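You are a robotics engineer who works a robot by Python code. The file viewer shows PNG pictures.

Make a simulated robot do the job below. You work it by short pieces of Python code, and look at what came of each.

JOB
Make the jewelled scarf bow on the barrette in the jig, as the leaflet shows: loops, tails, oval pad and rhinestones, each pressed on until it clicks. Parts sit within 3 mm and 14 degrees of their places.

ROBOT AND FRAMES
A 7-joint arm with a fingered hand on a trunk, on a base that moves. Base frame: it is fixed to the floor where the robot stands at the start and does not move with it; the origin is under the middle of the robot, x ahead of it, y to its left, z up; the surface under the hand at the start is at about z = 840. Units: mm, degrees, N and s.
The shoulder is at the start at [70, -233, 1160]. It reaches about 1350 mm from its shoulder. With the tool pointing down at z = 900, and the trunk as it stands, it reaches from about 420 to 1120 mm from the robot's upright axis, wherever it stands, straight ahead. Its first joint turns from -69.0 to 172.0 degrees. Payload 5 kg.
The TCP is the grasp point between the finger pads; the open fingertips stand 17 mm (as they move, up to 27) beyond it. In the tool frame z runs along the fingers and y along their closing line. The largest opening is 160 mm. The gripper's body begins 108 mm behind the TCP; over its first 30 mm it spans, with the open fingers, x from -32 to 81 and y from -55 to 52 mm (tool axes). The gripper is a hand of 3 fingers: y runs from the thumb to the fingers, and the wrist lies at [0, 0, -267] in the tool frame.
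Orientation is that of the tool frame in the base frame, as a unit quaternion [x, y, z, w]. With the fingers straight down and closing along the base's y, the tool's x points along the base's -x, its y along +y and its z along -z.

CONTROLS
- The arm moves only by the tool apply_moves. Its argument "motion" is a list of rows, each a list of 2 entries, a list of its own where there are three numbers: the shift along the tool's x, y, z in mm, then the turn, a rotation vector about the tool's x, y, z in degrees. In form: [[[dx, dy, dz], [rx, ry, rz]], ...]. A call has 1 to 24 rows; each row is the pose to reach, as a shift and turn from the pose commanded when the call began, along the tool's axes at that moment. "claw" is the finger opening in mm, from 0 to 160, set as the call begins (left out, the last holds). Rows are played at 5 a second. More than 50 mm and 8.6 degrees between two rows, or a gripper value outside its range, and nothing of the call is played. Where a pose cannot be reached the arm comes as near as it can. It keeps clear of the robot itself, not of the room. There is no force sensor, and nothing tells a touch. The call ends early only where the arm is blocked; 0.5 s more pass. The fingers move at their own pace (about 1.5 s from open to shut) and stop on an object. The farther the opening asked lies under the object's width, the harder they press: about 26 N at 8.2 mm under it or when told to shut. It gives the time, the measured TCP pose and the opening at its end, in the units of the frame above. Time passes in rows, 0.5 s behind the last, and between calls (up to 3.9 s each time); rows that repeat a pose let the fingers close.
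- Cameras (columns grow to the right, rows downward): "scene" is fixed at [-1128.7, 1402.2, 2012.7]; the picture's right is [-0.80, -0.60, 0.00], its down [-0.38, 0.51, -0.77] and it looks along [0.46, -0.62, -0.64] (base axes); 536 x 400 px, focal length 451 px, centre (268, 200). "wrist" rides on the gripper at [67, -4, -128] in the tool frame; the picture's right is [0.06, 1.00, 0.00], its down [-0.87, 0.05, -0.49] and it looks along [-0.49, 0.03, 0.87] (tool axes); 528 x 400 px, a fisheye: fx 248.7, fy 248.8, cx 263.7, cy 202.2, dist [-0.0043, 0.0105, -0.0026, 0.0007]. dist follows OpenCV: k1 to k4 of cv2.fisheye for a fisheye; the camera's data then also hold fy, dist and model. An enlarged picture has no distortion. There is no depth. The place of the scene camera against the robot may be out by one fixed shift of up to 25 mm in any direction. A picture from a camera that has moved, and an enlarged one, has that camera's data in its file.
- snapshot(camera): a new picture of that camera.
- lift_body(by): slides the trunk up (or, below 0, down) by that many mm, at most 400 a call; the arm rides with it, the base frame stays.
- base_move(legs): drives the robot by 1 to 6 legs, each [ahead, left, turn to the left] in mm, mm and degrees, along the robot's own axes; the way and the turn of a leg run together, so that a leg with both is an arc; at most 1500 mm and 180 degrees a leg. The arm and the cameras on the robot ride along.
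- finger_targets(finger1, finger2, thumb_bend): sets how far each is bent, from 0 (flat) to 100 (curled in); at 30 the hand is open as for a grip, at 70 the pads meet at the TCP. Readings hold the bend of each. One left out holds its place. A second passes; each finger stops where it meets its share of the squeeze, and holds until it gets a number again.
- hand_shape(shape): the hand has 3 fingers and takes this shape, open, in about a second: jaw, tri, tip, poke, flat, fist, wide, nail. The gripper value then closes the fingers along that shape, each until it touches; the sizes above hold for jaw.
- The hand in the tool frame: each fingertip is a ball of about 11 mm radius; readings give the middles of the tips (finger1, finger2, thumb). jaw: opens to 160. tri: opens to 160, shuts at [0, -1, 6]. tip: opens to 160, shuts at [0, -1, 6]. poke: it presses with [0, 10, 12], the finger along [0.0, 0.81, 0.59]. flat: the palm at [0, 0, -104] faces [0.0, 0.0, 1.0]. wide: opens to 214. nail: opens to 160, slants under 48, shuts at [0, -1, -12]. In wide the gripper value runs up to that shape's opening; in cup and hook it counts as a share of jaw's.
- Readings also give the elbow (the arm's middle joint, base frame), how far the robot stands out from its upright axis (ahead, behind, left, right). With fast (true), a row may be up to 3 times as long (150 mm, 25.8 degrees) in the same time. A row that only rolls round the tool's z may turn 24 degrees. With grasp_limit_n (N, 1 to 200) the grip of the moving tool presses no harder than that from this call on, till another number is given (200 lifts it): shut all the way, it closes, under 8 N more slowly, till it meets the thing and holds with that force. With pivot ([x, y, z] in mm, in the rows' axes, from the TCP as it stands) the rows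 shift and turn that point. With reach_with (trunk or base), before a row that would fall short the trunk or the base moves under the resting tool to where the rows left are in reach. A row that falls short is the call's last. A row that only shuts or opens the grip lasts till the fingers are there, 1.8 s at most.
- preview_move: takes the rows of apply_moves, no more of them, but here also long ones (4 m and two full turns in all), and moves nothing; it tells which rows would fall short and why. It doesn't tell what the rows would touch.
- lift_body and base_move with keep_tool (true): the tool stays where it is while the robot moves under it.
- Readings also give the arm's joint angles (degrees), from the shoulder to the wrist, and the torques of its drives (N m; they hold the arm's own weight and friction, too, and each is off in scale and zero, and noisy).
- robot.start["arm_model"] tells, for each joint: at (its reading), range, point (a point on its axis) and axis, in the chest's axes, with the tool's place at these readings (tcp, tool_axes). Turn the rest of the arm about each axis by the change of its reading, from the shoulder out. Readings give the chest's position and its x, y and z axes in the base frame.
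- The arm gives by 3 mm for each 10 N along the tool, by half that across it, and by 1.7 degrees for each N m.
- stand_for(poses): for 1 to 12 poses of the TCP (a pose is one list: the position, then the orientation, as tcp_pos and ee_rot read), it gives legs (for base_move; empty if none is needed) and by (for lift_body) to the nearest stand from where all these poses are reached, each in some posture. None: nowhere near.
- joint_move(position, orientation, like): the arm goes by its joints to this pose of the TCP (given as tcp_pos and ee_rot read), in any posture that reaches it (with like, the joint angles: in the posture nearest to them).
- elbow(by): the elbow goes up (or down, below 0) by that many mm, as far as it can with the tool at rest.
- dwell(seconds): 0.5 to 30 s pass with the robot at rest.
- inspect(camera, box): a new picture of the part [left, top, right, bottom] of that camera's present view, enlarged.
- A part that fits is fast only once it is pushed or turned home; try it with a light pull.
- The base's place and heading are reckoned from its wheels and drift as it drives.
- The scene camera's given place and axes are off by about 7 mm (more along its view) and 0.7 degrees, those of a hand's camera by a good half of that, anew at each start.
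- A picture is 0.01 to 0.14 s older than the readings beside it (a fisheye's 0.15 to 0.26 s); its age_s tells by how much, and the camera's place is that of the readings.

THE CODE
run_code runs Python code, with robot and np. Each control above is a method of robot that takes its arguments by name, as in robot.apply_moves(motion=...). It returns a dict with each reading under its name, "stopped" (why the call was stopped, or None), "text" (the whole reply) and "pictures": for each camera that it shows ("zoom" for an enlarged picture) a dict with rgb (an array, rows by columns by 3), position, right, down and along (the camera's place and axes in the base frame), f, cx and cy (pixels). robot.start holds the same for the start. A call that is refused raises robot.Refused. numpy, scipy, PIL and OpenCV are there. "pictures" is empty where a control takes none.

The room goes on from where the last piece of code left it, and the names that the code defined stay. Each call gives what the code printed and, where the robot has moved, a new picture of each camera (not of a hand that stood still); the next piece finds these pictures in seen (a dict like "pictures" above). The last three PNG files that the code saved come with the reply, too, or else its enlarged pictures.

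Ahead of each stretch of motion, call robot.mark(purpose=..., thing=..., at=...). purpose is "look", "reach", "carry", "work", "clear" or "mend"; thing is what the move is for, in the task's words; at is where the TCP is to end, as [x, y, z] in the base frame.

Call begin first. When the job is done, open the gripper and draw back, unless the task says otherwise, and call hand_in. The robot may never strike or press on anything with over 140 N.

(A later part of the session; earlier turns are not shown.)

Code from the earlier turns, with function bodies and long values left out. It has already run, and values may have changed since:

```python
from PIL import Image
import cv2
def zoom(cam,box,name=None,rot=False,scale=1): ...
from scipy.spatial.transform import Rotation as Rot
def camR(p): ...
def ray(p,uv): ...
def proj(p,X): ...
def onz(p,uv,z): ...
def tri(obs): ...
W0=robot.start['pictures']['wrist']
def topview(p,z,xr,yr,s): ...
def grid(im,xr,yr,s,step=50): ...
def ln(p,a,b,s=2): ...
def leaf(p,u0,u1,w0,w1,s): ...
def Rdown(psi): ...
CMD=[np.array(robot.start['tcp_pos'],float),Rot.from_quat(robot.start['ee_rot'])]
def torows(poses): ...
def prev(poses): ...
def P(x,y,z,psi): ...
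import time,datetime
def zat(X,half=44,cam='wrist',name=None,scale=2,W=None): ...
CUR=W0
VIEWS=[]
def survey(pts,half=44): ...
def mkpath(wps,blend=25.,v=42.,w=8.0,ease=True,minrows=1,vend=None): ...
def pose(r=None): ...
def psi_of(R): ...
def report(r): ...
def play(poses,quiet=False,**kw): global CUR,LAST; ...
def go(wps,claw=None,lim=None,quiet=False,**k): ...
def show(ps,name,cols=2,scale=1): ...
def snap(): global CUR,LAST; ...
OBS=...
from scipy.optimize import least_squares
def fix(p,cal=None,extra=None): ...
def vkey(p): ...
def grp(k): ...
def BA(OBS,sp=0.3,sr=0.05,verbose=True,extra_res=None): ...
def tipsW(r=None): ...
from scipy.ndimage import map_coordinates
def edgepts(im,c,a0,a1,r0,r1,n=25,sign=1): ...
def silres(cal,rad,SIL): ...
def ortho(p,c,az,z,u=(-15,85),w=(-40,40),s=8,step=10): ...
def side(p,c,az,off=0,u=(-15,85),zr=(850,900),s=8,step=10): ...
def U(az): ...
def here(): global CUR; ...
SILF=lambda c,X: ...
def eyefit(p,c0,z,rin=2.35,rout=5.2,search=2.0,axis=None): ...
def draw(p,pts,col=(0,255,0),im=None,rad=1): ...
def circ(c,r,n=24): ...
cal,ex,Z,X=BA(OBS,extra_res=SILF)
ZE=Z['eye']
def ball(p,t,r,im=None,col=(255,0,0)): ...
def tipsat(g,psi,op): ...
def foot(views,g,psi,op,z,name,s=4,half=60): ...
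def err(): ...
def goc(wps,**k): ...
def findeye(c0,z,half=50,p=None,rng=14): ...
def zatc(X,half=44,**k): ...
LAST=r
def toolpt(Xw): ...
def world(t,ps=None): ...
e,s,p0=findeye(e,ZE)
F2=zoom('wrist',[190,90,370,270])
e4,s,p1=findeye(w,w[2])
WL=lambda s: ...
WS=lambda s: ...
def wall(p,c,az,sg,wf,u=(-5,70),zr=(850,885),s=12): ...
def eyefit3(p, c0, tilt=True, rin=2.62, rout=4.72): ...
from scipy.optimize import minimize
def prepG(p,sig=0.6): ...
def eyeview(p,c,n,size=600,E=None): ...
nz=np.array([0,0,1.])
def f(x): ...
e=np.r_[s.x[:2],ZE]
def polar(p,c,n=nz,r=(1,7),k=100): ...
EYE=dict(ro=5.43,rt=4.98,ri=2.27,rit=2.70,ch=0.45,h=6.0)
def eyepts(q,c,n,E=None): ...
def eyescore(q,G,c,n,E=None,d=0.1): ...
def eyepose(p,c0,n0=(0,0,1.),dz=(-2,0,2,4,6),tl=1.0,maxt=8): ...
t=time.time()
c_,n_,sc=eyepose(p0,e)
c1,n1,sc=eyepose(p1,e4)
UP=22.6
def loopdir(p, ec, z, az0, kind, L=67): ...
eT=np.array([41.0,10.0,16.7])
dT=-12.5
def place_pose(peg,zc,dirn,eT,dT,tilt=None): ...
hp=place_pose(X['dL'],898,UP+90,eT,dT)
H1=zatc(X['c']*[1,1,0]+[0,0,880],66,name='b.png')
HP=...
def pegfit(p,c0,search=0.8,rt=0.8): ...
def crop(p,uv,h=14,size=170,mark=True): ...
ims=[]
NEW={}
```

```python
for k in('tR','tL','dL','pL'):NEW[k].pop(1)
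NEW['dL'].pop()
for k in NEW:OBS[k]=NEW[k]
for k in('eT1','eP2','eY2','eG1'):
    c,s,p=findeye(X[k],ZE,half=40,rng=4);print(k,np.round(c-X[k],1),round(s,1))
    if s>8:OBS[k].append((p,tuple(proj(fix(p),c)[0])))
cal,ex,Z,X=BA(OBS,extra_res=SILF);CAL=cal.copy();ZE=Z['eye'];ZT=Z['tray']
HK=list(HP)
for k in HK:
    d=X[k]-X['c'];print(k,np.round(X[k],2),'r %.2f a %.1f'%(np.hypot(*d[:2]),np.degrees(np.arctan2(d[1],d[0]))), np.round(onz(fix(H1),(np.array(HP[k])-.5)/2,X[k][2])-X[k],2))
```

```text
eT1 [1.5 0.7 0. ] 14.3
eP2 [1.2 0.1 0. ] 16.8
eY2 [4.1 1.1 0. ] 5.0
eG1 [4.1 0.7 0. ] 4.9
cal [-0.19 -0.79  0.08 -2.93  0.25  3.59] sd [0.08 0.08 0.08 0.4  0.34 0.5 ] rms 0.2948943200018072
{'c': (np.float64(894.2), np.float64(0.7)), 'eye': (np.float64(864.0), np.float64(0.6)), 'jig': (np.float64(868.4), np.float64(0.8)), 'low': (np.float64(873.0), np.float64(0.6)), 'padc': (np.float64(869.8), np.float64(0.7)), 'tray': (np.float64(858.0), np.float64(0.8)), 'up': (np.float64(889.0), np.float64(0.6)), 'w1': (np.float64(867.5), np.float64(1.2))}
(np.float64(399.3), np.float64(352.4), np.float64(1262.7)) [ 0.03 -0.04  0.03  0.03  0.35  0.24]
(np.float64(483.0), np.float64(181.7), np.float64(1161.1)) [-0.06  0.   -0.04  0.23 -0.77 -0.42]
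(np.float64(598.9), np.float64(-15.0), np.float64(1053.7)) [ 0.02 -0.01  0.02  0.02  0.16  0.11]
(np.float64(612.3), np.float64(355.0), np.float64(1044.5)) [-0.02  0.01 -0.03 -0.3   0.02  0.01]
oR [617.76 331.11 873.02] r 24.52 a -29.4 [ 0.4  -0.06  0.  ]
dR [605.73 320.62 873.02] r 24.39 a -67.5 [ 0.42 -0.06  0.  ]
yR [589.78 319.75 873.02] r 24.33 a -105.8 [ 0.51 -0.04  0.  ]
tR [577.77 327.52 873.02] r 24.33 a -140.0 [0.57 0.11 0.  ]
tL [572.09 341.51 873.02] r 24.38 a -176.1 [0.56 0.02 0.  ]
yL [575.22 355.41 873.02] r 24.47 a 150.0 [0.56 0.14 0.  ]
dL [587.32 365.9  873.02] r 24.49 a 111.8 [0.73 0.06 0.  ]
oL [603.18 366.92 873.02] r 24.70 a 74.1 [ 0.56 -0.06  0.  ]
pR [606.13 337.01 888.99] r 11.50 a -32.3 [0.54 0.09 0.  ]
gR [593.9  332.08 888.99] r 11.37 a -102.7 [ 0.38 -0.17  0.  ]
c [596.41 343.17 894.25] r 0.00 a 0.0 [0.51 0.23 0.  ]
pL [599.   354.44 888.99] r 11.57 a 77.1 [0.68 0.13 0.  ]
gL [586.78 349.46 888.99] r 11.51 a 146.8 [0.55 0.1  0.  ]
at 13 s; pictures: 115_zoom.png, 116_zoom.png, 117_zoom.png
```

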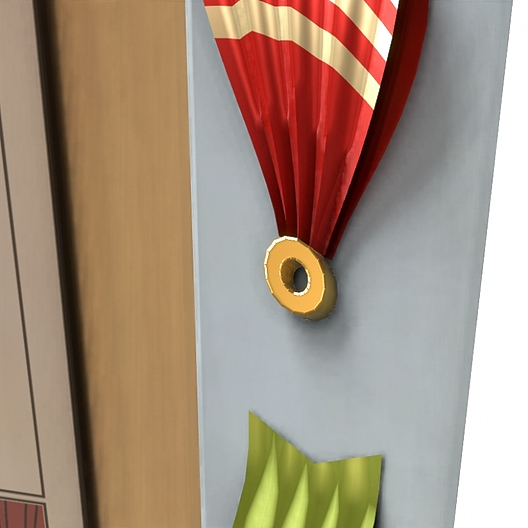

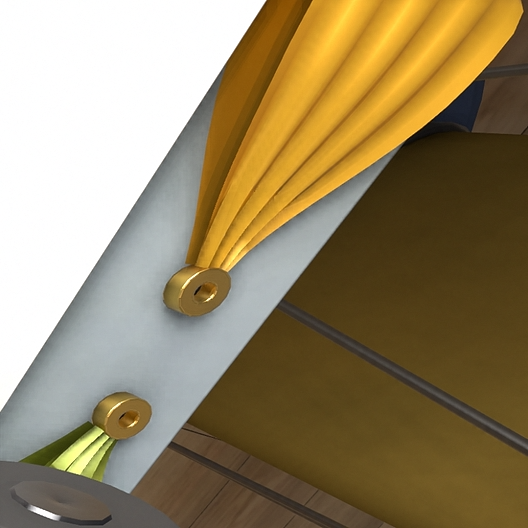

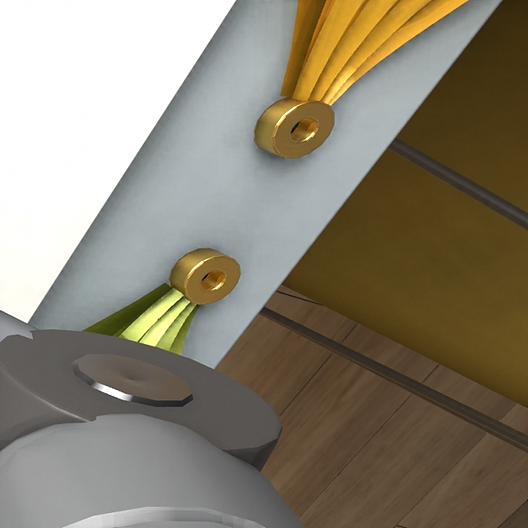

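```python
UP=22.2;HC=np.array([596.35,343.3,0.])
ZL,ZU,ZC=873.0,889.0,894.2
ANG={'dR':0,'oR':38,'yR':-38,'tR':-72,'dL':180,'oL':142,'yL':218,'tL':252,'pR':35,'gR':-35,'pL':145,'gL':215}
PEG={k:HC+(11.5 if k[0] in 'pg' else 24.47)*U(UP-90+a)+[0,0,ZU if k[0] in 'pg' else ZL] for k,a in ANG.items()};PEG['c']=HC+[0,0,ZC]
print({k:np.round(PEG[k]-X[k],2)[:2].tolist() for k in PEG})
def hubfit(p,keys,search=1.6,show_=None,off0=np.zeros(3)):
    # offset of the hub in this view's frame, from the peg tops named
    q=fix(p);g=cv2.GaussianBlur(p['rgb'].astype(np.float32).mean(2),(0,0),0.5);rt=0.8
    a=np.linspace(0,2*np.pi,16,endpoint=False);cs=np.c_[np.cos(a),np.sin(a),0*a]
    Cc=np.array([PEG[k] for k in keys]);ring=np.stack([cs*rt*0.3,cs*rt*0.65,cs*rt*1.2])
    pts=(Cc[:,None,None,:]+ring[None]).reshape(-1,3)
    def sc(o):
        uv=proj(q,pts+o);v=map_coordinates(g,[uv[:,1],uv[:,0]],order=1,mode='nearest').reshape(len(keys),3,16)
        i=v[:,:2].reshape(len(keys),-1)
        return (np.sqrt(np.clip(i.mean(1)[:,None]-v[:,2],0,60)).mean(1)-0.1*np.minimum(i.std(1),25)).mean()
    cand=[off0+[dx,dy,0] for dx in np.arange(-search,search+1e-6,.15) for dy in np.arange(-search,search+1e-6,.15)]
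    o=cand[int(np.argmax([sc(k) for k in cand]))];obs=[];ims=[]
    for k in keys:
        c,s=pegfit(p,PEG[k]+o,0.3);uv=proj(q,c)[0]
        if s>2.5:obs.append((k,uv));ims.append(crop(p,uv,16,110))
    f=lambda o:np.r_[np.concatenate([proj(q,PEG[k]+o)[0]-uv for k,uv in obs]),o[2]/1.0*0.4]
    s=least_squares(f,o,loss='soft_l1',f_scale=0.5)
    if show_:show(ims,show_,cols=8)
    return s.x,len(obs),float(np.sqrt((s.fun**2).mean()))
off,n,rms=hubfit(H1,[k for k in PEG if k!='dL']);print(off,n,rms)
c0,s,p1=findeye(world(eT),world(eT)[2],half=44,rng=5)
c1,n1,sc=eyepose(p1,c0,dz=(-2,0,2,4));print('held',toolpt(c1),pose()[1].inv().apply(n1),sc)
show([eyeview(p1,c1,n1)],'a.png')
```

```text
{'dR': [-0.13, 0.02], 'oR': [-0.18, 0.03], 'yR': [-0.09, -0.0], 'tR': [-0.11, -0.01], 'dL': [-0.21, 0.05], 'oL': [-0.16, -0.07], 'yL': [-0.1, 0.05], 'tL': [-0.14, -0.0], 'pR': [-0.11, 0.06], 'gR': [-0.1, 0.01], 'pL': [-0.1, 0.07], 'gL': [-0.1, 0.07], 'c': [-0.06, 0.13]}
[ 0.4819763  -0.03495395 -0.13964247] 12 0.3195024139109711
held [39.27282391 11.90160984 18.89365943] [ 0.08015867  0.0119084  -0.99671098] 19.534664154052734
at 13 s; pictures: a.png
```

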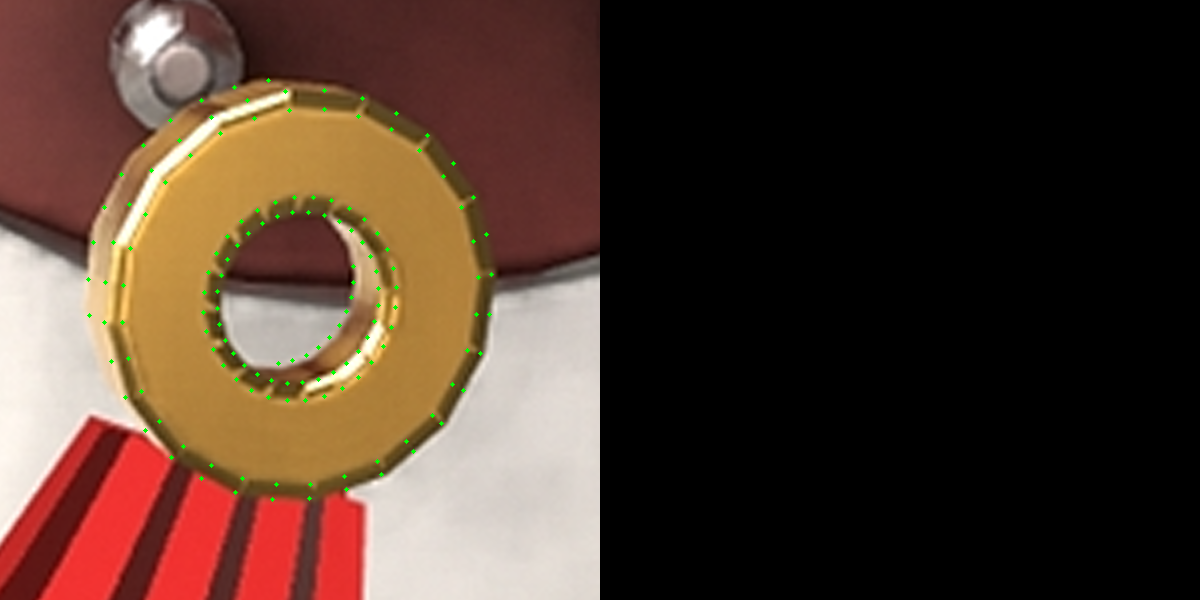

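```python
for k in('ro','rt','ri','rit'):EYE[k]*=0.9855
def held(eT,dz=(-2,0,2,4),rng=4,n0=None):
    w=world(eT);c0,s,p=findeye(w,w[2],half=44,rng=rng)
    c,n,sc=eyepose(p,c0,dz=dz,n0=(pose()[1].apply([0,0,-1.]) if n0 is None else pose()[1].apply(n0)))
    return toolpt(c),pose()[1].inv().apply(n),sc,eyeview(p,c,n,480)
def aim(bT,nT,dT,target,dirn,ntilt=np.array([0,0,1.])):
    # tool pose that puts tool point bT at target, part axis nT along ntilt, part direction dT (tool vector) at azimuth dirn
    dT=dT-nT*(dT@nT);dW=U(dirn);dW=dW-ntilt*(dW@ntilt)/ (ntilt@ntilt)
    R=Rot.align_vectors([ntilt,dW/np.linalg.norm(dW)],[nT,dT/np.linalg.norm(dT)])[0]
    return (np.array(target)-R.apply(bT),R)
def pitched(dirn,deg): # part axis when the outer end is raised by deg
    return np.cos(np.radians(deg))*nz-np.sin(np.radians(deg))*U(dirn)
eT,nT,sc,iv=held(eT);print(eT,nT,sc)
dT=pose()[1].inv().apply(U(UP+90+3))
Fz=zoom('wrist',[200,80,370,250])
tp=aim(eT-6*nT,nT,dT,PEG['dL']+off+[0,0,2.2],UP+90,pitched(UP+90,2));print(tp[0],psi_of(tp[1]),tp[1].apply([0,0,1]))
show([ortho(Fz,world(eT),UP+90+3,world(eT)[2]+4,s=6),iv],'a.png')
```

```text
[39.56863877 11.68795211 17.1056373 ] [ 0.08092277  0.02030323 -0.99651356] 19.506683349609375
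[576.35948579 406.22237317 896.13015752] -57.91317549760354 [ 0.01258997 -0.04711119 -0.99881031]
at 13 s; pictures: a.png
```

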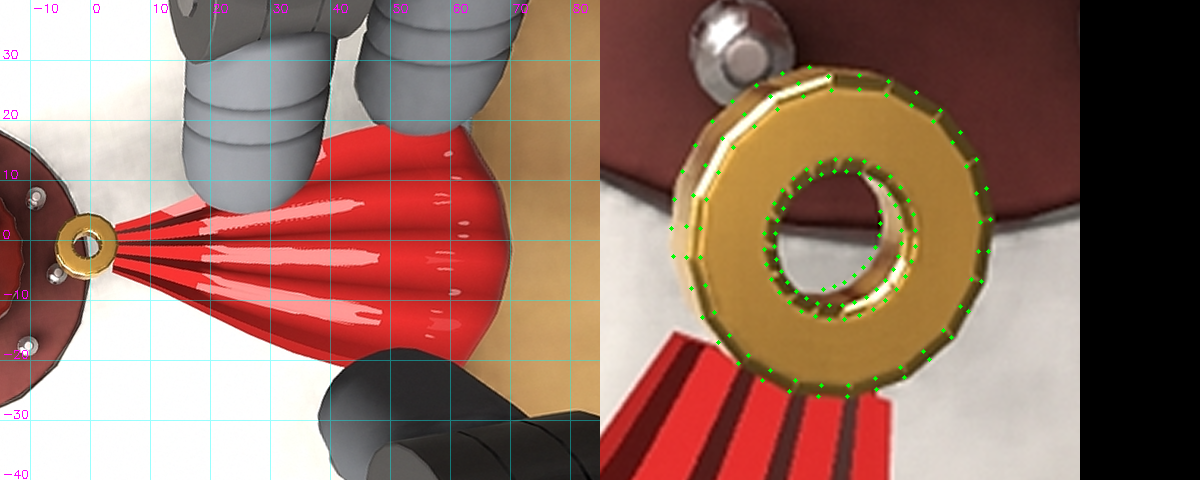

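```python
def goc(wps,**k):
    p,R=pose();e_=p-CMD[0];dR=R.inv()*CMD[1]
    return go([(a-e_,b*dR) for a,b in wps],**k)
dT=pose()[1].inv().apply(U(UP+90+2))
tp=aim(eT-6*nT,nT,dT,PEG['dL']+off+[0,0,2.2],UP+90,pitched(UP+90,2))
r=goc([(tp[0]+[0,0,8],tp[1]),tp],v=7,w=2,blend=5)
def measure(key,eT,keys,half=66,dz=(-2,0,2)):
    here();H=zatc(HC+[0,0,880],half)
    off,n,rms=hubfit(H,keys);eT,nT,sc,iv=held(eT,dz=dz)
    b=world(eT-6*nT);d=b-(PEG[key]+off)
    print('hub off',np.round(off,2),n,round(rms,2),'| eT',np.round(eT,2),'n(world)',np.round(pose()[1].apply(nT),3),round(sc,1),'| eyelet bottom - peg top',np.round(d,2))
    return off,eT,nT,d,H,iv
off,eT,nT,d,H,iv=measure('dL',eT,[k for k in PEG if k!='dL'])
show([H,iv],'a.png')
```

```text
t 14.7 tcp [575.9 406.1 896.5] psi -56.7 err [-0.6  3.1  1.6] rot err [ 0.17  0.27 -0.18] w 30.3 stop None
  tips [[15.3, 20.7, 5.0], [-15.2, 28.6, 6.8], [0.5, -25.4, 4.0]] bend [65.0, 61.0, 62.0]
  q [122.4, -22.7, -111.5, 84.8, -60.7, 32.5, -13.6] tq [39.2, 15.92, 13.35, -10.35, -0.34, 0.0, 0.01]
hub off [ 0.79  0.09 -3.14] 4 0.65 | eT [40.68 11.27 18.77] n(world) [ 0.022 -0.041  0.999] 19.5 | eyelet bottom - peg top [ 1.09 -0.73  4.06]
at 15 s; pictures: scene, wrist, a.png
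```

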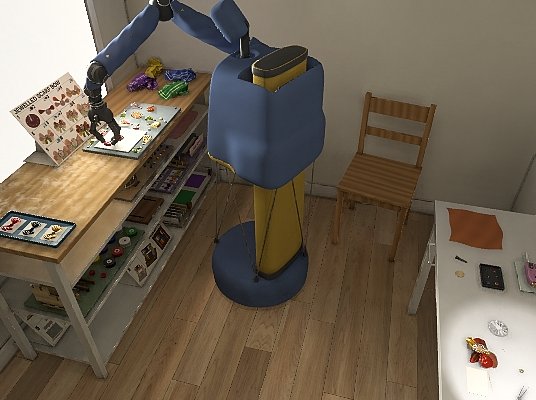

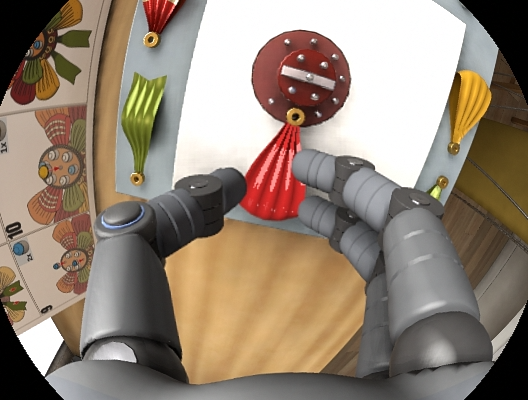

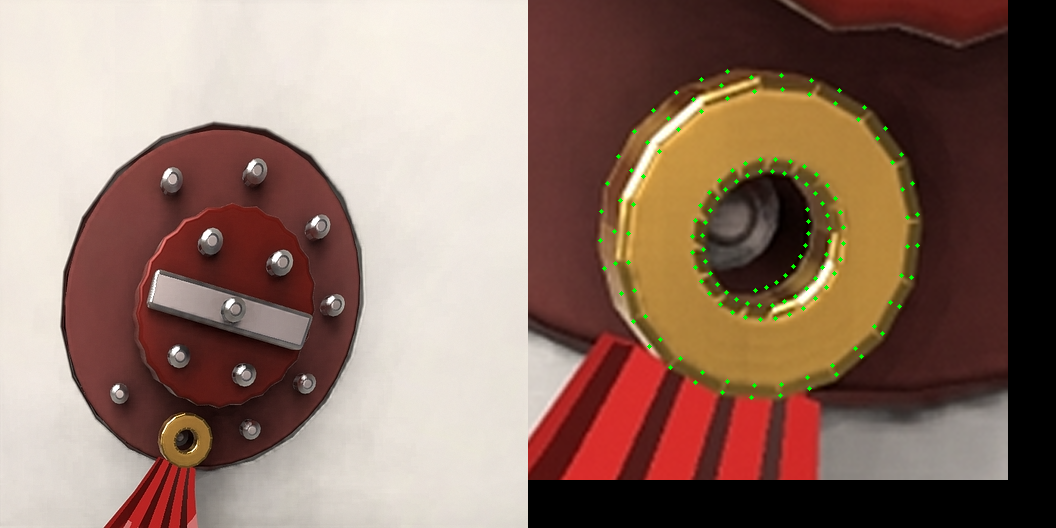

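```python
def mount(r,W):
    p,R=pose(r);return R.inv().apply(W['position']-p),(R.inv()*Rot.from_matrix(camR(W)))
for r_,W in [(robot.start,W0)]+[(v['state'],v['W']) for v in VIEWS[1:]]+[(LAST,CUR)]:
    a,b=mount(r_,W);print(np.round(a,2),np.round(b.as_rotvec(degrees=True),2))
print(CUR['position'],H['position'],p1['position'])
im=draw(H,[PEG[k] for k in PEG],rad=1.2)
Image.fromarray(im).resize((1056,1056),Image.LANCZOS).save('a.png')
```

```text
[  68.56   -2.3  -127.96] [-23.66 -22.2   84.35]
[  66.96   -3.83 -128.78] [-23.59 -22.25  84.36]
[  66.77   -3.99 -127.09] [-23.49 -22.29  84.48]
[  66.99   -4.39 -127.5 ] [-23.65 -22.13  84.45]
[ 614.1  358.7 1027.1] [ 614.1  358.7 1027.1] [ 612.3  355.  1044.5]
at 15 s; pictures: a.png
```

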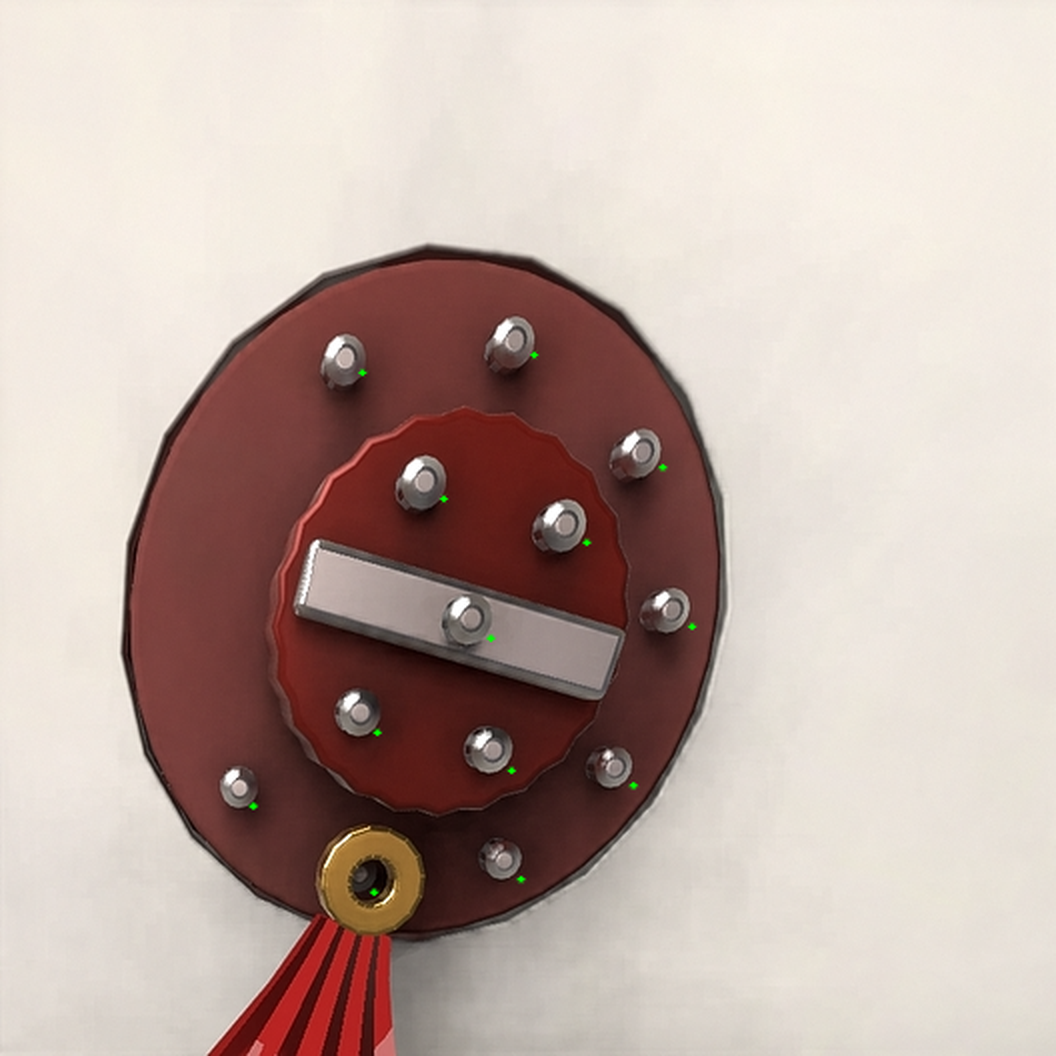

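```python
MP=np.array([67.,-3.9,-127.9]);MR=Rot.from_rotvec([-23.6,-22.22,84.41],degrees=True)
def rpose(r=None):
    r=r or LAST
    return np.array(r['tcp_pos'],float),Rot.from_quat(r['ee_rot'])
def pose(r=None):
    if r is not None:return rpose(r)
    R=Rot.from_matrix(camR(CUR))*MR.inv();return CUR['position']-R.apply(MP),R
_play=play
def play(poses,quiet=False,**kw):
    r=_play(poses,quiet,**kw);here();return r
def tipsW(r=None):
    p,R=pose();return [p+R.apply(t) for t in LAST['fingertips']]
def hubfit(p,keys,search=3.,show_=None,off0=np.zeros(3)):
    q=fix(p);g=cv2.GaussianBlur(p['rgb'].astype(np.float32).mean(2),(0,0),0.5);rt=0.8
    a=np.linspace(0,2*np.pi,16,endpoint=False);cs=np.c_[np.cos(a),np.sin(a),0*a]
    Cc=np.array([PEG[k] for k in keys]);ring=np.stack([cs*rt*0.3,cs*rt*0.65,cs*rt*1.2])
    pts=(Cc[:,None,None,:]+ring[None]).reshape(-1,3)
    def sc(o):
        uv=proj(q,pts+o);v=map_coordinates(g,[uv[:,1],uv[:,0]],order=1,mode='nearest').reshape(len(keys),3,16)
        i=v[:,:2].reshape(len(keys),-1)
        return (np.sqrt(np.clip(i.mean(1)[:,None]-v[:,2],0,60)).mean(1)-0.1*np.minimum(i.std(1),25)).mean()
    cand=[off0+[dx,dy,0] for dx in np.arange(-search,search+1e-6,.15) for dy in np.arange(-search,search+1e-6,.15)]
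    o=cand[int(np.argmax([sc(k) for k in cand]))];obs=[];ims=[]
    for k in keys:
        c,s=pegfit(p,PEG[k]+o,0.3);uv=proj(q,c)[0]
        if s>2.5:obs.append((k,uv));ims.append(crop(p,uv,16,110))
    f=lambda o:np.r_[np.concatenate([proj(q,PEG[k]+o)[0]-uv for k,uv in obs]),o[2]/1.0*0.4]
    s=least_squares(f,o,loss='soft_l1',f_scale=0.5)
    if show_:show(ims,show_,cols=8)
    return s.x,len(obs),float(np.sqrt((s.fun**2).mean()))
off,eT,nT,d,H,iv=measure('dL',eT,[k for k in PEG if k!='dL'])
```

```text
hub off [ 1.95 -0.5  -2.98] 11 0.36 | eT [40.7  11.5  17.76] n(world) [ 0.023 -0.037  0.999] 19.5 | eyelet bottom - peg top [-0.03 -0.2   4.51]
at 15 s; pictures: 127_zoom.png, 128_zoom.png
```

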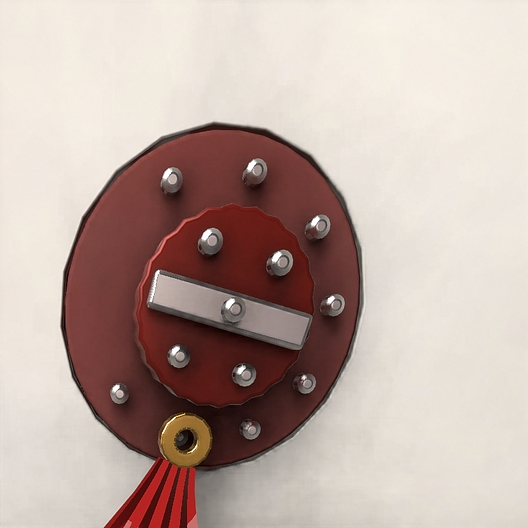

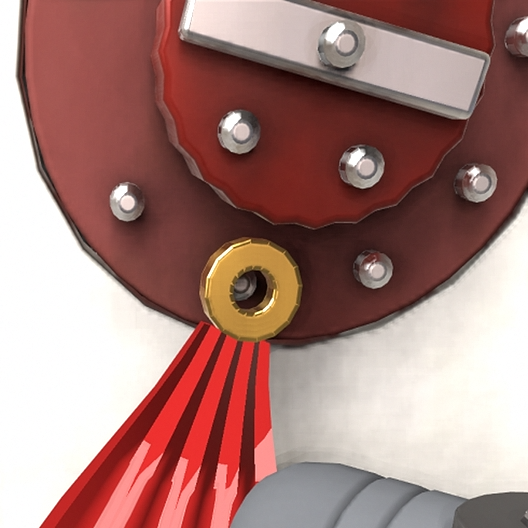

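```python
def pnp(p,keys,off0):
    q=fix(p);obs=[]
    for k in keys:
        c,s=pegfit(p,PEG[k]+off0,0.6)
        if s>2.5:obs.append((k,proj(q,c)[0]))
    c0=HC+[0,0,880]
    f=lambda x:np.concatenate([proj(q,c0+Rot.from_rotvec(x[3:],degrees=True).apply(PEG[k]-c0)+x[:3])[0]-uv for k,uv in obs])
    s=least_squares(f,np.r_[off0,0,0,0],loss='soft_l1',f_scale=0.5);return np.round(s.x,2),len(obs),np.sqrt((s.fun**2).mean())
ks=[k for k in PEG if k!='dL']
print(pnp(H1,ks,np.array([.5,0,0])),H1['f'],H1['cx'],H1['cy']);print(pnp(H,ks,off),H['f'],H['cx'],H['cy'])
H2=zatc(HC+[0,0,880],50);print(hubfit(H2,ks,off0=off,search=1),pnp(H2,ks,off))
print(CUR['age_s'],seen['wrist']['position'],CUR['position'])
for k in('eT1','eP2'):
    c,s,p=findeye(X[k],ZE,half=40,rng=6);print(k,np.round(c-X[k],1),round(s,1))
```

```text
(array([ 0.5 , -0.02,  0.09,  0.4 , -0.02, -0.05]), 12, np.float64(0.17873136734784978)) 640.8 113.0 691.9
(array([ 1.94, -0.5 , -2.97,  0.09, -0.1 ,  0.04]), 12, np.float64(0.20440766003138094)) 659.6 96.6 676.8
(array([ 1.96877017, -0.44957942, -2.93511451]), 12, 0.31117717939287576) (array([ 1.98, -0.45, -2.93,  0.02, -0.04, -0.04]), 12, np.float64(0.1544611674364681))
0.174 [ 614.1  358.7 1027.1] [ 614.1  358.7 1027.1]
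eT1 [ 0.9 -2.4  0. ] 13.3
eP2 [ 0.2 -0.6  0. ] 16.1
at 15 s; pictures: 129_zoom.png, 130_zoom.png, 131_zoom.png
```

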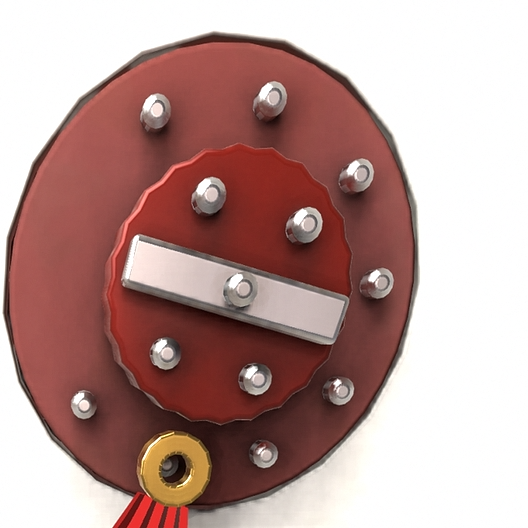

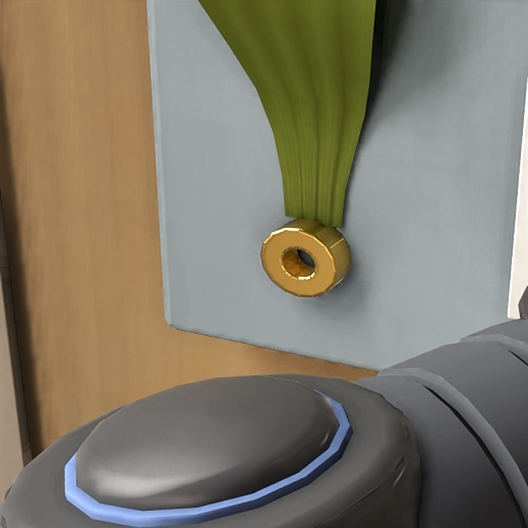

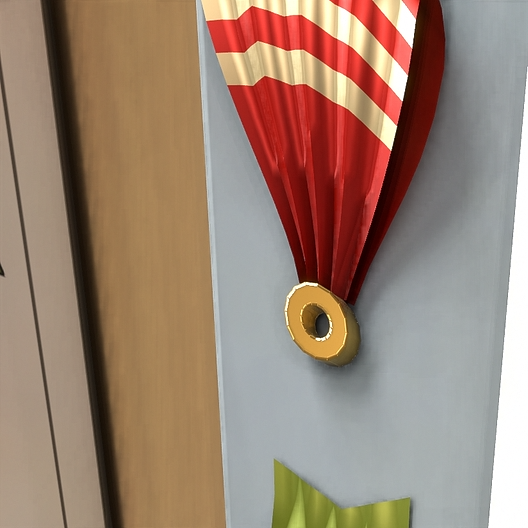

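```python
r=robot.dwell(seconds=0.5);LAST=r;report(r)
off,eT,nT,d,H,iv=measure('dL',eT,[k for k in PEG if k!='dL'],half=52);print(CUR['position'])
show([H,iv],'a.png')
```

```text
t 15.2 tcp [575.7 406.  896.7] psi -56.7 err [-0.8  3.   1.8] rot err [ 0.17  0.27 -0.18] w 30.3 stop None
  tips [[15.3, 20.7, 5.0], [-15.2, 28.6, 6.8], [0.5, -25.4, 4.0]] bend [65.0, 61.0, 62.0]
  q [122.4, -22.7, -111.5, 84.9, -60.7, 32.4, -13.6] tq [39.26, 15.15, 12.68, -10.27, -0.33, 0.17, -0.01]
hub off [ 1.55 -0.21 -1.11] 12 0.38 | eT [40.7  11.51 17.89] n(world) [ 0.02  -0.049  0.999] 19.6 | eyelet bottom - peg top [ 0.22 -0.41  2.81]
[ 613.9  358.7 1027.4]
at 15 s; pictures: scene, wrist, a.png
```

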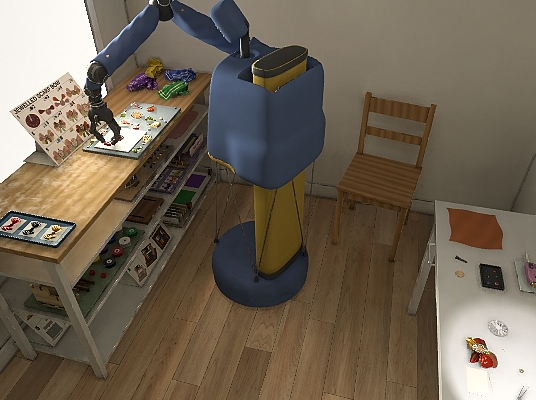

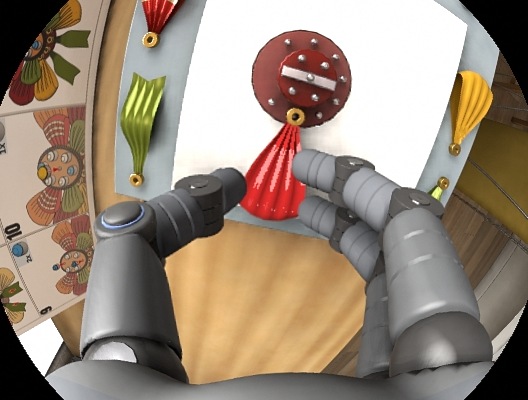

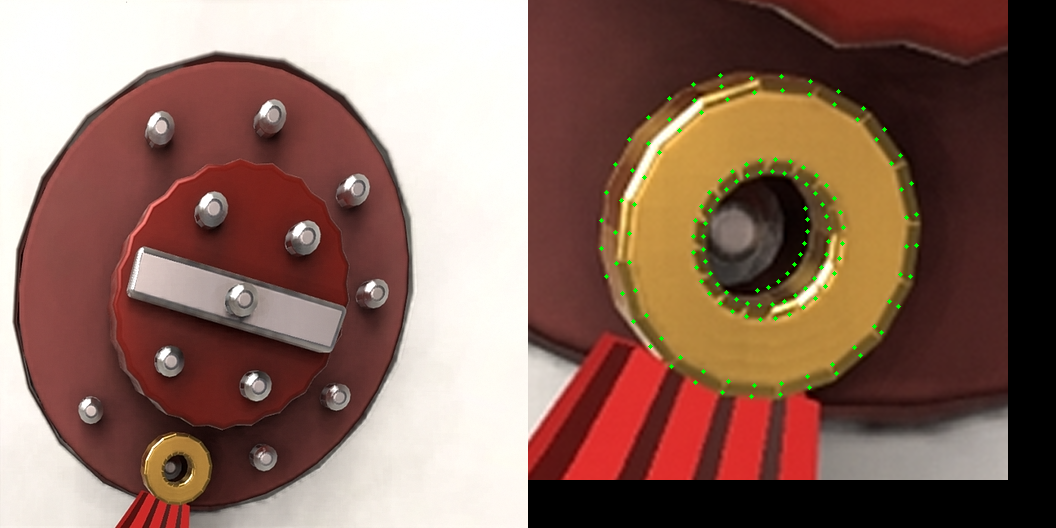

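```python
for k in ks:
    c,s=pegfit(H,PEG[k]+off,0.3);OBS[k].append((H,tuple(proj(fix(H),c)[0])))
ims=[]
for k in('eT1','eP2','eY2','eG1'):
    c,s,p=findeye(X[k],ZE,half=40,rng=6);print(k,np.round(c-X[k],1),round(s,1));ims.append(crop(p,proj(fix(p),c)[0],60,260))
    if s>8:OBS[k].append((p,tuple(proj(fix(p),c)[0])))
J={k:zatc(X[k],40) for k in('jig1','jig2','tray1')}
show(ims,'a.png',cols=4);show([draw(J[k],[X[k]]) for k in J],'b.png')
SETTLED={vkey(W0),vkey(CUR)}
def BA(OBS,sp=0.5,sr=0.08,verbose=True,extra_res=None):
    keys=list(OBS);groups=sorted(set(grp(k) for k in keys));vs=sorted(set(vkey(p) for o in OBS.values() for p,_ in o))
    X0={k:(tri([(fix(p),uv) for p,uv in o])[0] if len(o)>1 else onz(fix(o[0][0]),o[0][1],862)) for k,o in OBS.items()}
    x0=np.r_[CAL,np.zeros(6*len(vs)),[np.mean([X0[k][2] for k in keys if grp(k)==g]) for g in groups],np.concatenate([X0[k][:2] for k in keys])]
    def unpack(x):
        cal=x[:6];ex={v:x[6+6*i:12+6*i] for i,v in enumerate(vs)};o=6+6*len(vs)
        z=dict(zip(groups,x[o:o+len(groups)]));o+=len(groups)
        return cal,ex,z,{k:np.r_[x[o+2*i:o+2*i+2],z[grp(k)]] for i,k in enumerate(keys)}
    def res(x,split=False):
        cal,ex,z,X=unpack(x);r=[];cache={}
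        for k in keys:
            for p,uv in OBS[k]:
                if id(p) not in cache: cache[id(p)]=fix(p,cal,ex[vkey(p)])
                r.append((proj(cache[id(p)],X[k])[0]-uv)/0.6)
        if split:return np.array(r)*0.6
        r=list(np.concatenate(r))+list(cal[:3]/0.4)+list(cal[3:]/4)
        for v in vs:r+=list(ex[v][:3]/(sr if v in SETTLED else 0.5))+list(ex[v][3:]/(sp if v in SETTLED else 4))
        if extra_res: r+=list(extra_res(cal,X))
        return np.array(r)
    s=least_squares(res,x0,loss='soft_l1',f_scale=2)
    cal,ex,z,X=unpack(s.x);cov=np.linalg.pinv(s.jac.T@s.jac);sd=np.sqrt(np.diag(cov))
    if verbose:
        print('cal',np.round(cal,2),'sd',np.round(sd[:6],2),'rms',np.sqrt((res(s.x,True)**2).mean()))
        o=6+6*len(vs);print({g:(float(round(z[g],1)),float(round(sd[o+i],1))) for i,g in enumerate(groups)})
        for v in vs:print([float(a) for a in v],v in SETTLED,np.round(ex[v],2))
    return cal,ex,z,X
cal2,ex2,Z2,X2=BA(OBS,extra_res=SILF)
for k in HK:
    d_=X2[k]-X2['c'];print(k,np.round(X2[k],2),'r %.2f a %.1f'%(np.hypot(*d_[:2]),np.degrees(np.arctan2(d_[1],d_[0]))))
```

```text
eT1 [ 1. -1.  0.] 13.5
eP2 [ 0.8 -0.2  0. ] 16.5
eY2 [4.6 1.8 0. ] 5.2
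eG1 [5.2 0.4 0. ] 4.7
cal [-0.15 -0.62 -0.02 -3.44  0.36  3.48] sd [0.1  0.13 0.14 0.47 0.37 0.55] rms 0.16081779685269762
{'c': (892.1, 0.9), 'eye': (861.8, 0.9), 'jig': (866.1, 1.0), 'low': (870.8, 0.9), 'padc': (868.1, 1.0), 'tray': (856.1, 1.0), 'up': (886.8, 0.8), 'w1': (865.0, 1.1)}
[399.3, 352.4, 1262.7] True [-0.01 -0.04  0.03  0.3  -0.1   0.24]
[483.0, 181.7, 1161.1] False [ 0.03  0.06  0.    1.84 -2.54 -1.4 ]
[598.9, -15.0, 1053.7] False [-0.   -0.13  0.04  1.41 -0.72 -1.48]
[612.3, 355.0, 1044.5] False [-0.22 -0.1  -0.05  0.36  0.59 -1.24]
[613.9, 358.7, 1027.4] True [ 0.    0.01 -0.05 -0.36  0.14 -0.17]
oR [619.08 330.97 870.8 ] r 24.68 a -29.5
dR [607.01 320.37 870.8 ] r 24.62 a -67.5
yR [590.97 319.44 870.8 ] r 24.57 a -105.6
tR [578.82 327.23 870.8 ] r 24.58 a -139.8
tL [573.08 341.32 870.8 ] r 24.58 a -175.8
yL [576.25 355.37 870.8 ] r 24.61 a 150.1
dL [588.36 365.93 870.8 ] r 24.62 a 112.0
oL [604.32 366.98 870.8 ] r 24.81 a 74.3
pR [607.37 336.92 886.79] r 11.58 a -32.3
gR [595.08 331.91 886.79] r 11.48 a -102.6
c [597.59 343.11 892.05] r 0.00 a 0.0
pL [600.15 354.46 886.79] r 11.64 a 77.3
gL [587.89 349.4  886.79] r 11.56 a 147.0
at 15 s; pictures: a.png, b.png
```

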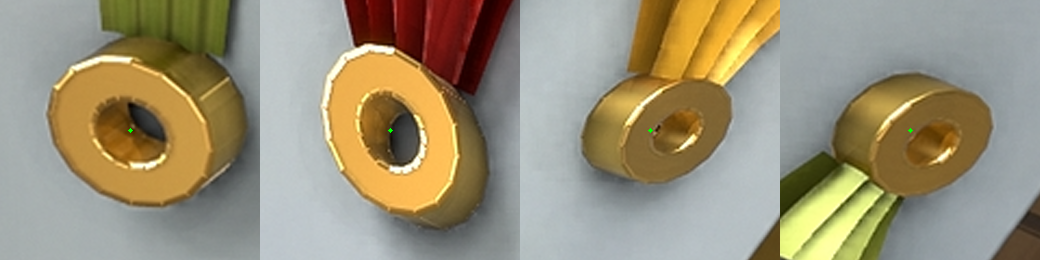

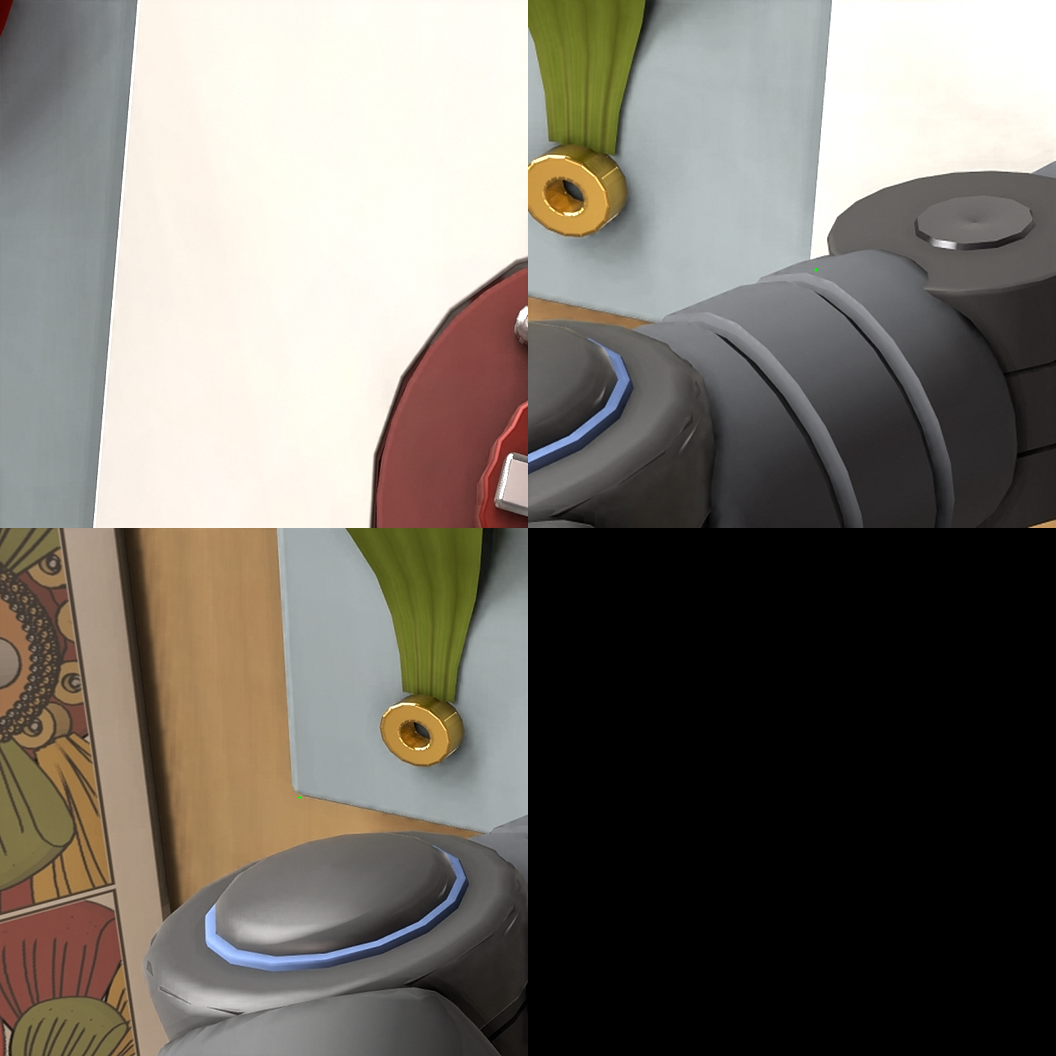

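```python
CAL=cal2.copy();X=X2;Z=Z2;ZE=862.0;ZT=856.0;ZJ=866.0
for k in('ro','rt','ri','rit'):EYE[k]/=0.9855
UP=22.3;HC=np.array([597.55,343.2,0.]);ZL,ZU,ZC=870.8,886.8,892.05
PEG={k:HC+(11.57 if k[0] in 'pg' else 24.63)*U(UP-90+a)+[0,0,ZU if k[0] in 'pg' else ZL] for k,a in ANG.items()};PEG['c']=HC+[0,0,ZC]
off,eT,nT,d,H,iv=measure('dL',eT,ks,half=52)
def rel(dp,dR=None,pivot=None,**k):
    p,R=CMD[0]+np.array(dp,float),CMD[1]
    return go([(p,R)],**k)
robot.mark(purpose='work',thing='dark red loop',at=[float(a) for a in pose()[0]-[d[0],d[1],d[2]+5]])
c=CMD[0]-[d[0],d[1],0]
r=play([(c-[0,0,z],CMD[1]) for z in (1.2,3.2,5.2,7,d[2]+5.0,d[2]+5.0)])
off,eT2,nT2,d,H,iv=measure('dL',eT,ks,half=52,dz=(-6,-4,-2,0,2))
Fz=zoom('wrist',[200,80,370,250])
show([H,iv,Fz],'a.png')
```

```text
hub off [ 0.54 -0.19  0.25] 12 0.21 | eT [40.44 11.62 19.97] n(world) [ 0.021 -0.066  0.998] 19.6 | eyelet bottom - peg top [-0.06 -0.3   1.57]
t 16.5 tcp [576.1 405.8 889.4] psi -56.7 err [-0.5  2.5  1. ] rot err [ 0.17  0.27 -0.18] w 30.1 stop None
  tips [[15.0, 19.9, 4.6], [-15.6, 27.2, 4.9], [0.5, -25.4, 4.0]] bend [66.0, 62.0, 62.0]
  q [122.0, -22.8, -111.8, 84.9, -60.6, 32.0, -13.6] tq [37.78, 14.78, 11.33, -10.21, -0.85, -0.22, 0.14]
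hub off [-0.07 -0.62  1.02] 12 0.77 | eT [39.81 11.4  20.17] n(world) [0.147 0.013 0.989] 19.0 | eyelet bottom - peg top [-1.07 -0.23 -5.44]
at 17 s; pictures: scene, wrist, a.png
```

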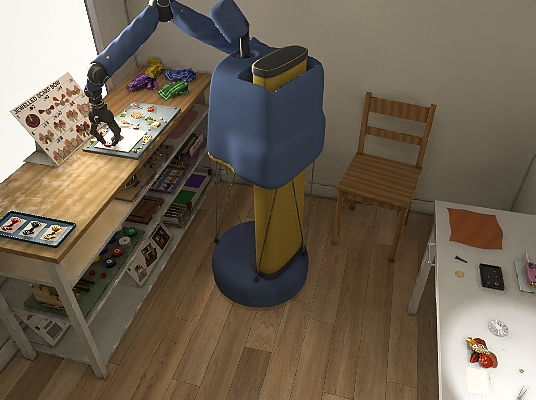

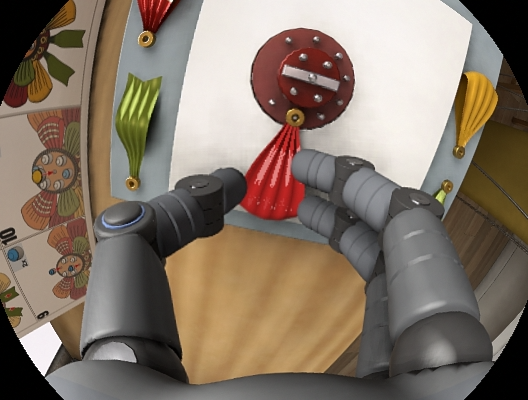

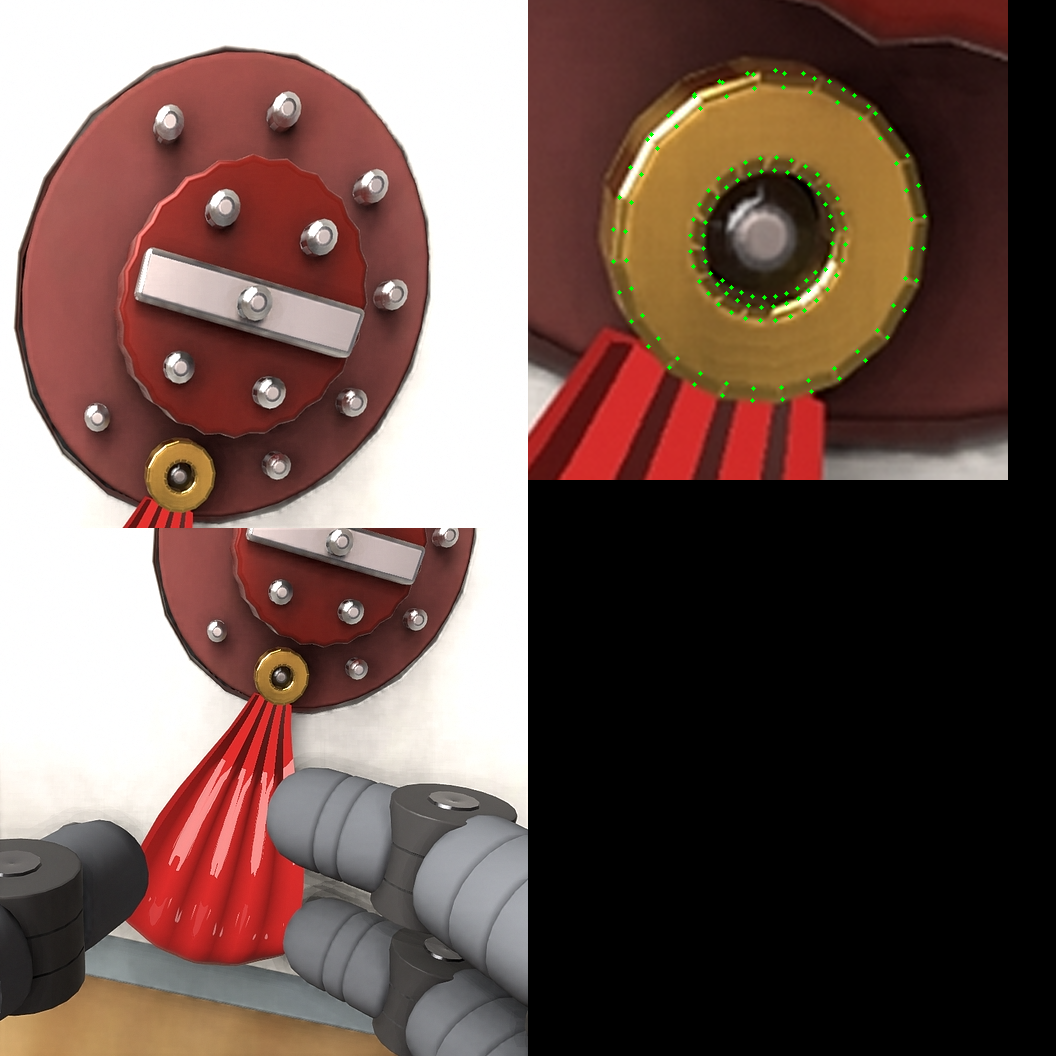

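```python
AM=robot.start['arm_model']
def jac(r,pt=None):
    q=np.radians(np.array(r['joint angles'])-np.array(AM['at']));R=np.eye(3);t=np.zeros(3);ax=[];ps=[]
    for i in range(7):
        a=R@np.array(AM['axis'][i]);p=R@np.array(AM['point'][i])+t;ax.append(a);ps.append(p)
        Ri=Rot.from_rotvec(a*q[i]).as_matrix();R=Ri@R;t=Ri@(t-p)+p
    tcp=R@np.array(AM['tcp'])+t
    return np.array([np.cross(a,(tcp-p)/1000) for a,p in zip(ax,ps)])
def force(r,r0):
    J=jac(r);dt=np.array(r['joint torques'])-np.array(r0['joint torques']);w=1/np.array([.6,.7,.7,.6,.15,.15,.12])
    return np.round(-np.linalg.lstsq(J*w[:,None],dt*w,rcond=None)[0],1)
R0=dict(LAST);R0['joint torques']=[39.23,15.5,13.0,-10.3,-0.33,0.08,0]
print('force on hand',force(LAST,R0))
def look(key,name='a.png',half=30,extra=[]):
    p=zatc(PEG[key],half);Fz=zoom('wrist',[190,70,390,270]);show([p,Fz]+extra,name);return p
c=CMD[0].copy()
r=play([(c-[0,0,z],CMD[1]) for z in (1.5,3,4,4)]);print('force on hand',force(LAST,R0))
Ha=zatc(HC+[0,0,880],52);off,n,rms=hubfit(Ha,ks);print(off,n,rms)
pa=look('dL')
c0,s,p=findeye(PEG['dL']+off,ZL+off[2]+1,rng=3,p=pa);c_,n_,sc=eyepose(pa,c0,dz=(-2,0,2,4),maxt=4);print(c_-PEG['dL']-off,n_)
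Image.fromarray(eyeview(pa,c_,n_)).save('b.png')
```

```text
force on hand [-1.5  1.1  3.4]
t 17.4 tcp [576.1 405.7 888.9] psi -56.7 err [-0.5  2.4  4.5] rot err [ 0.17  0.27 -0.18] w 30.1 stop None
  tips [[15.0, 19.9, 4.6], [-15.6, 27.2, 4.9], [0.5, -25.4, 4.0]] bend [66.0, 62.0, 62.0]
  q [121.9, -22.9, -111.9, 84.8, -60.6, 32.0, -13.6] tq [35.61, 14.5, 9.13, -7.89, -0.39, -0.06, 0.09]
force on hand [-1.   0.7  8.1]
[-0.15823622 -0.53168468  1.26192926] 12 0.693949538389243
[-0.12312786 -0.12792477  1.29245971] [-0.03207643  0.00997075  0.99943568]
at 17 s; pictures: scene, wrist, a.png, b.png
```

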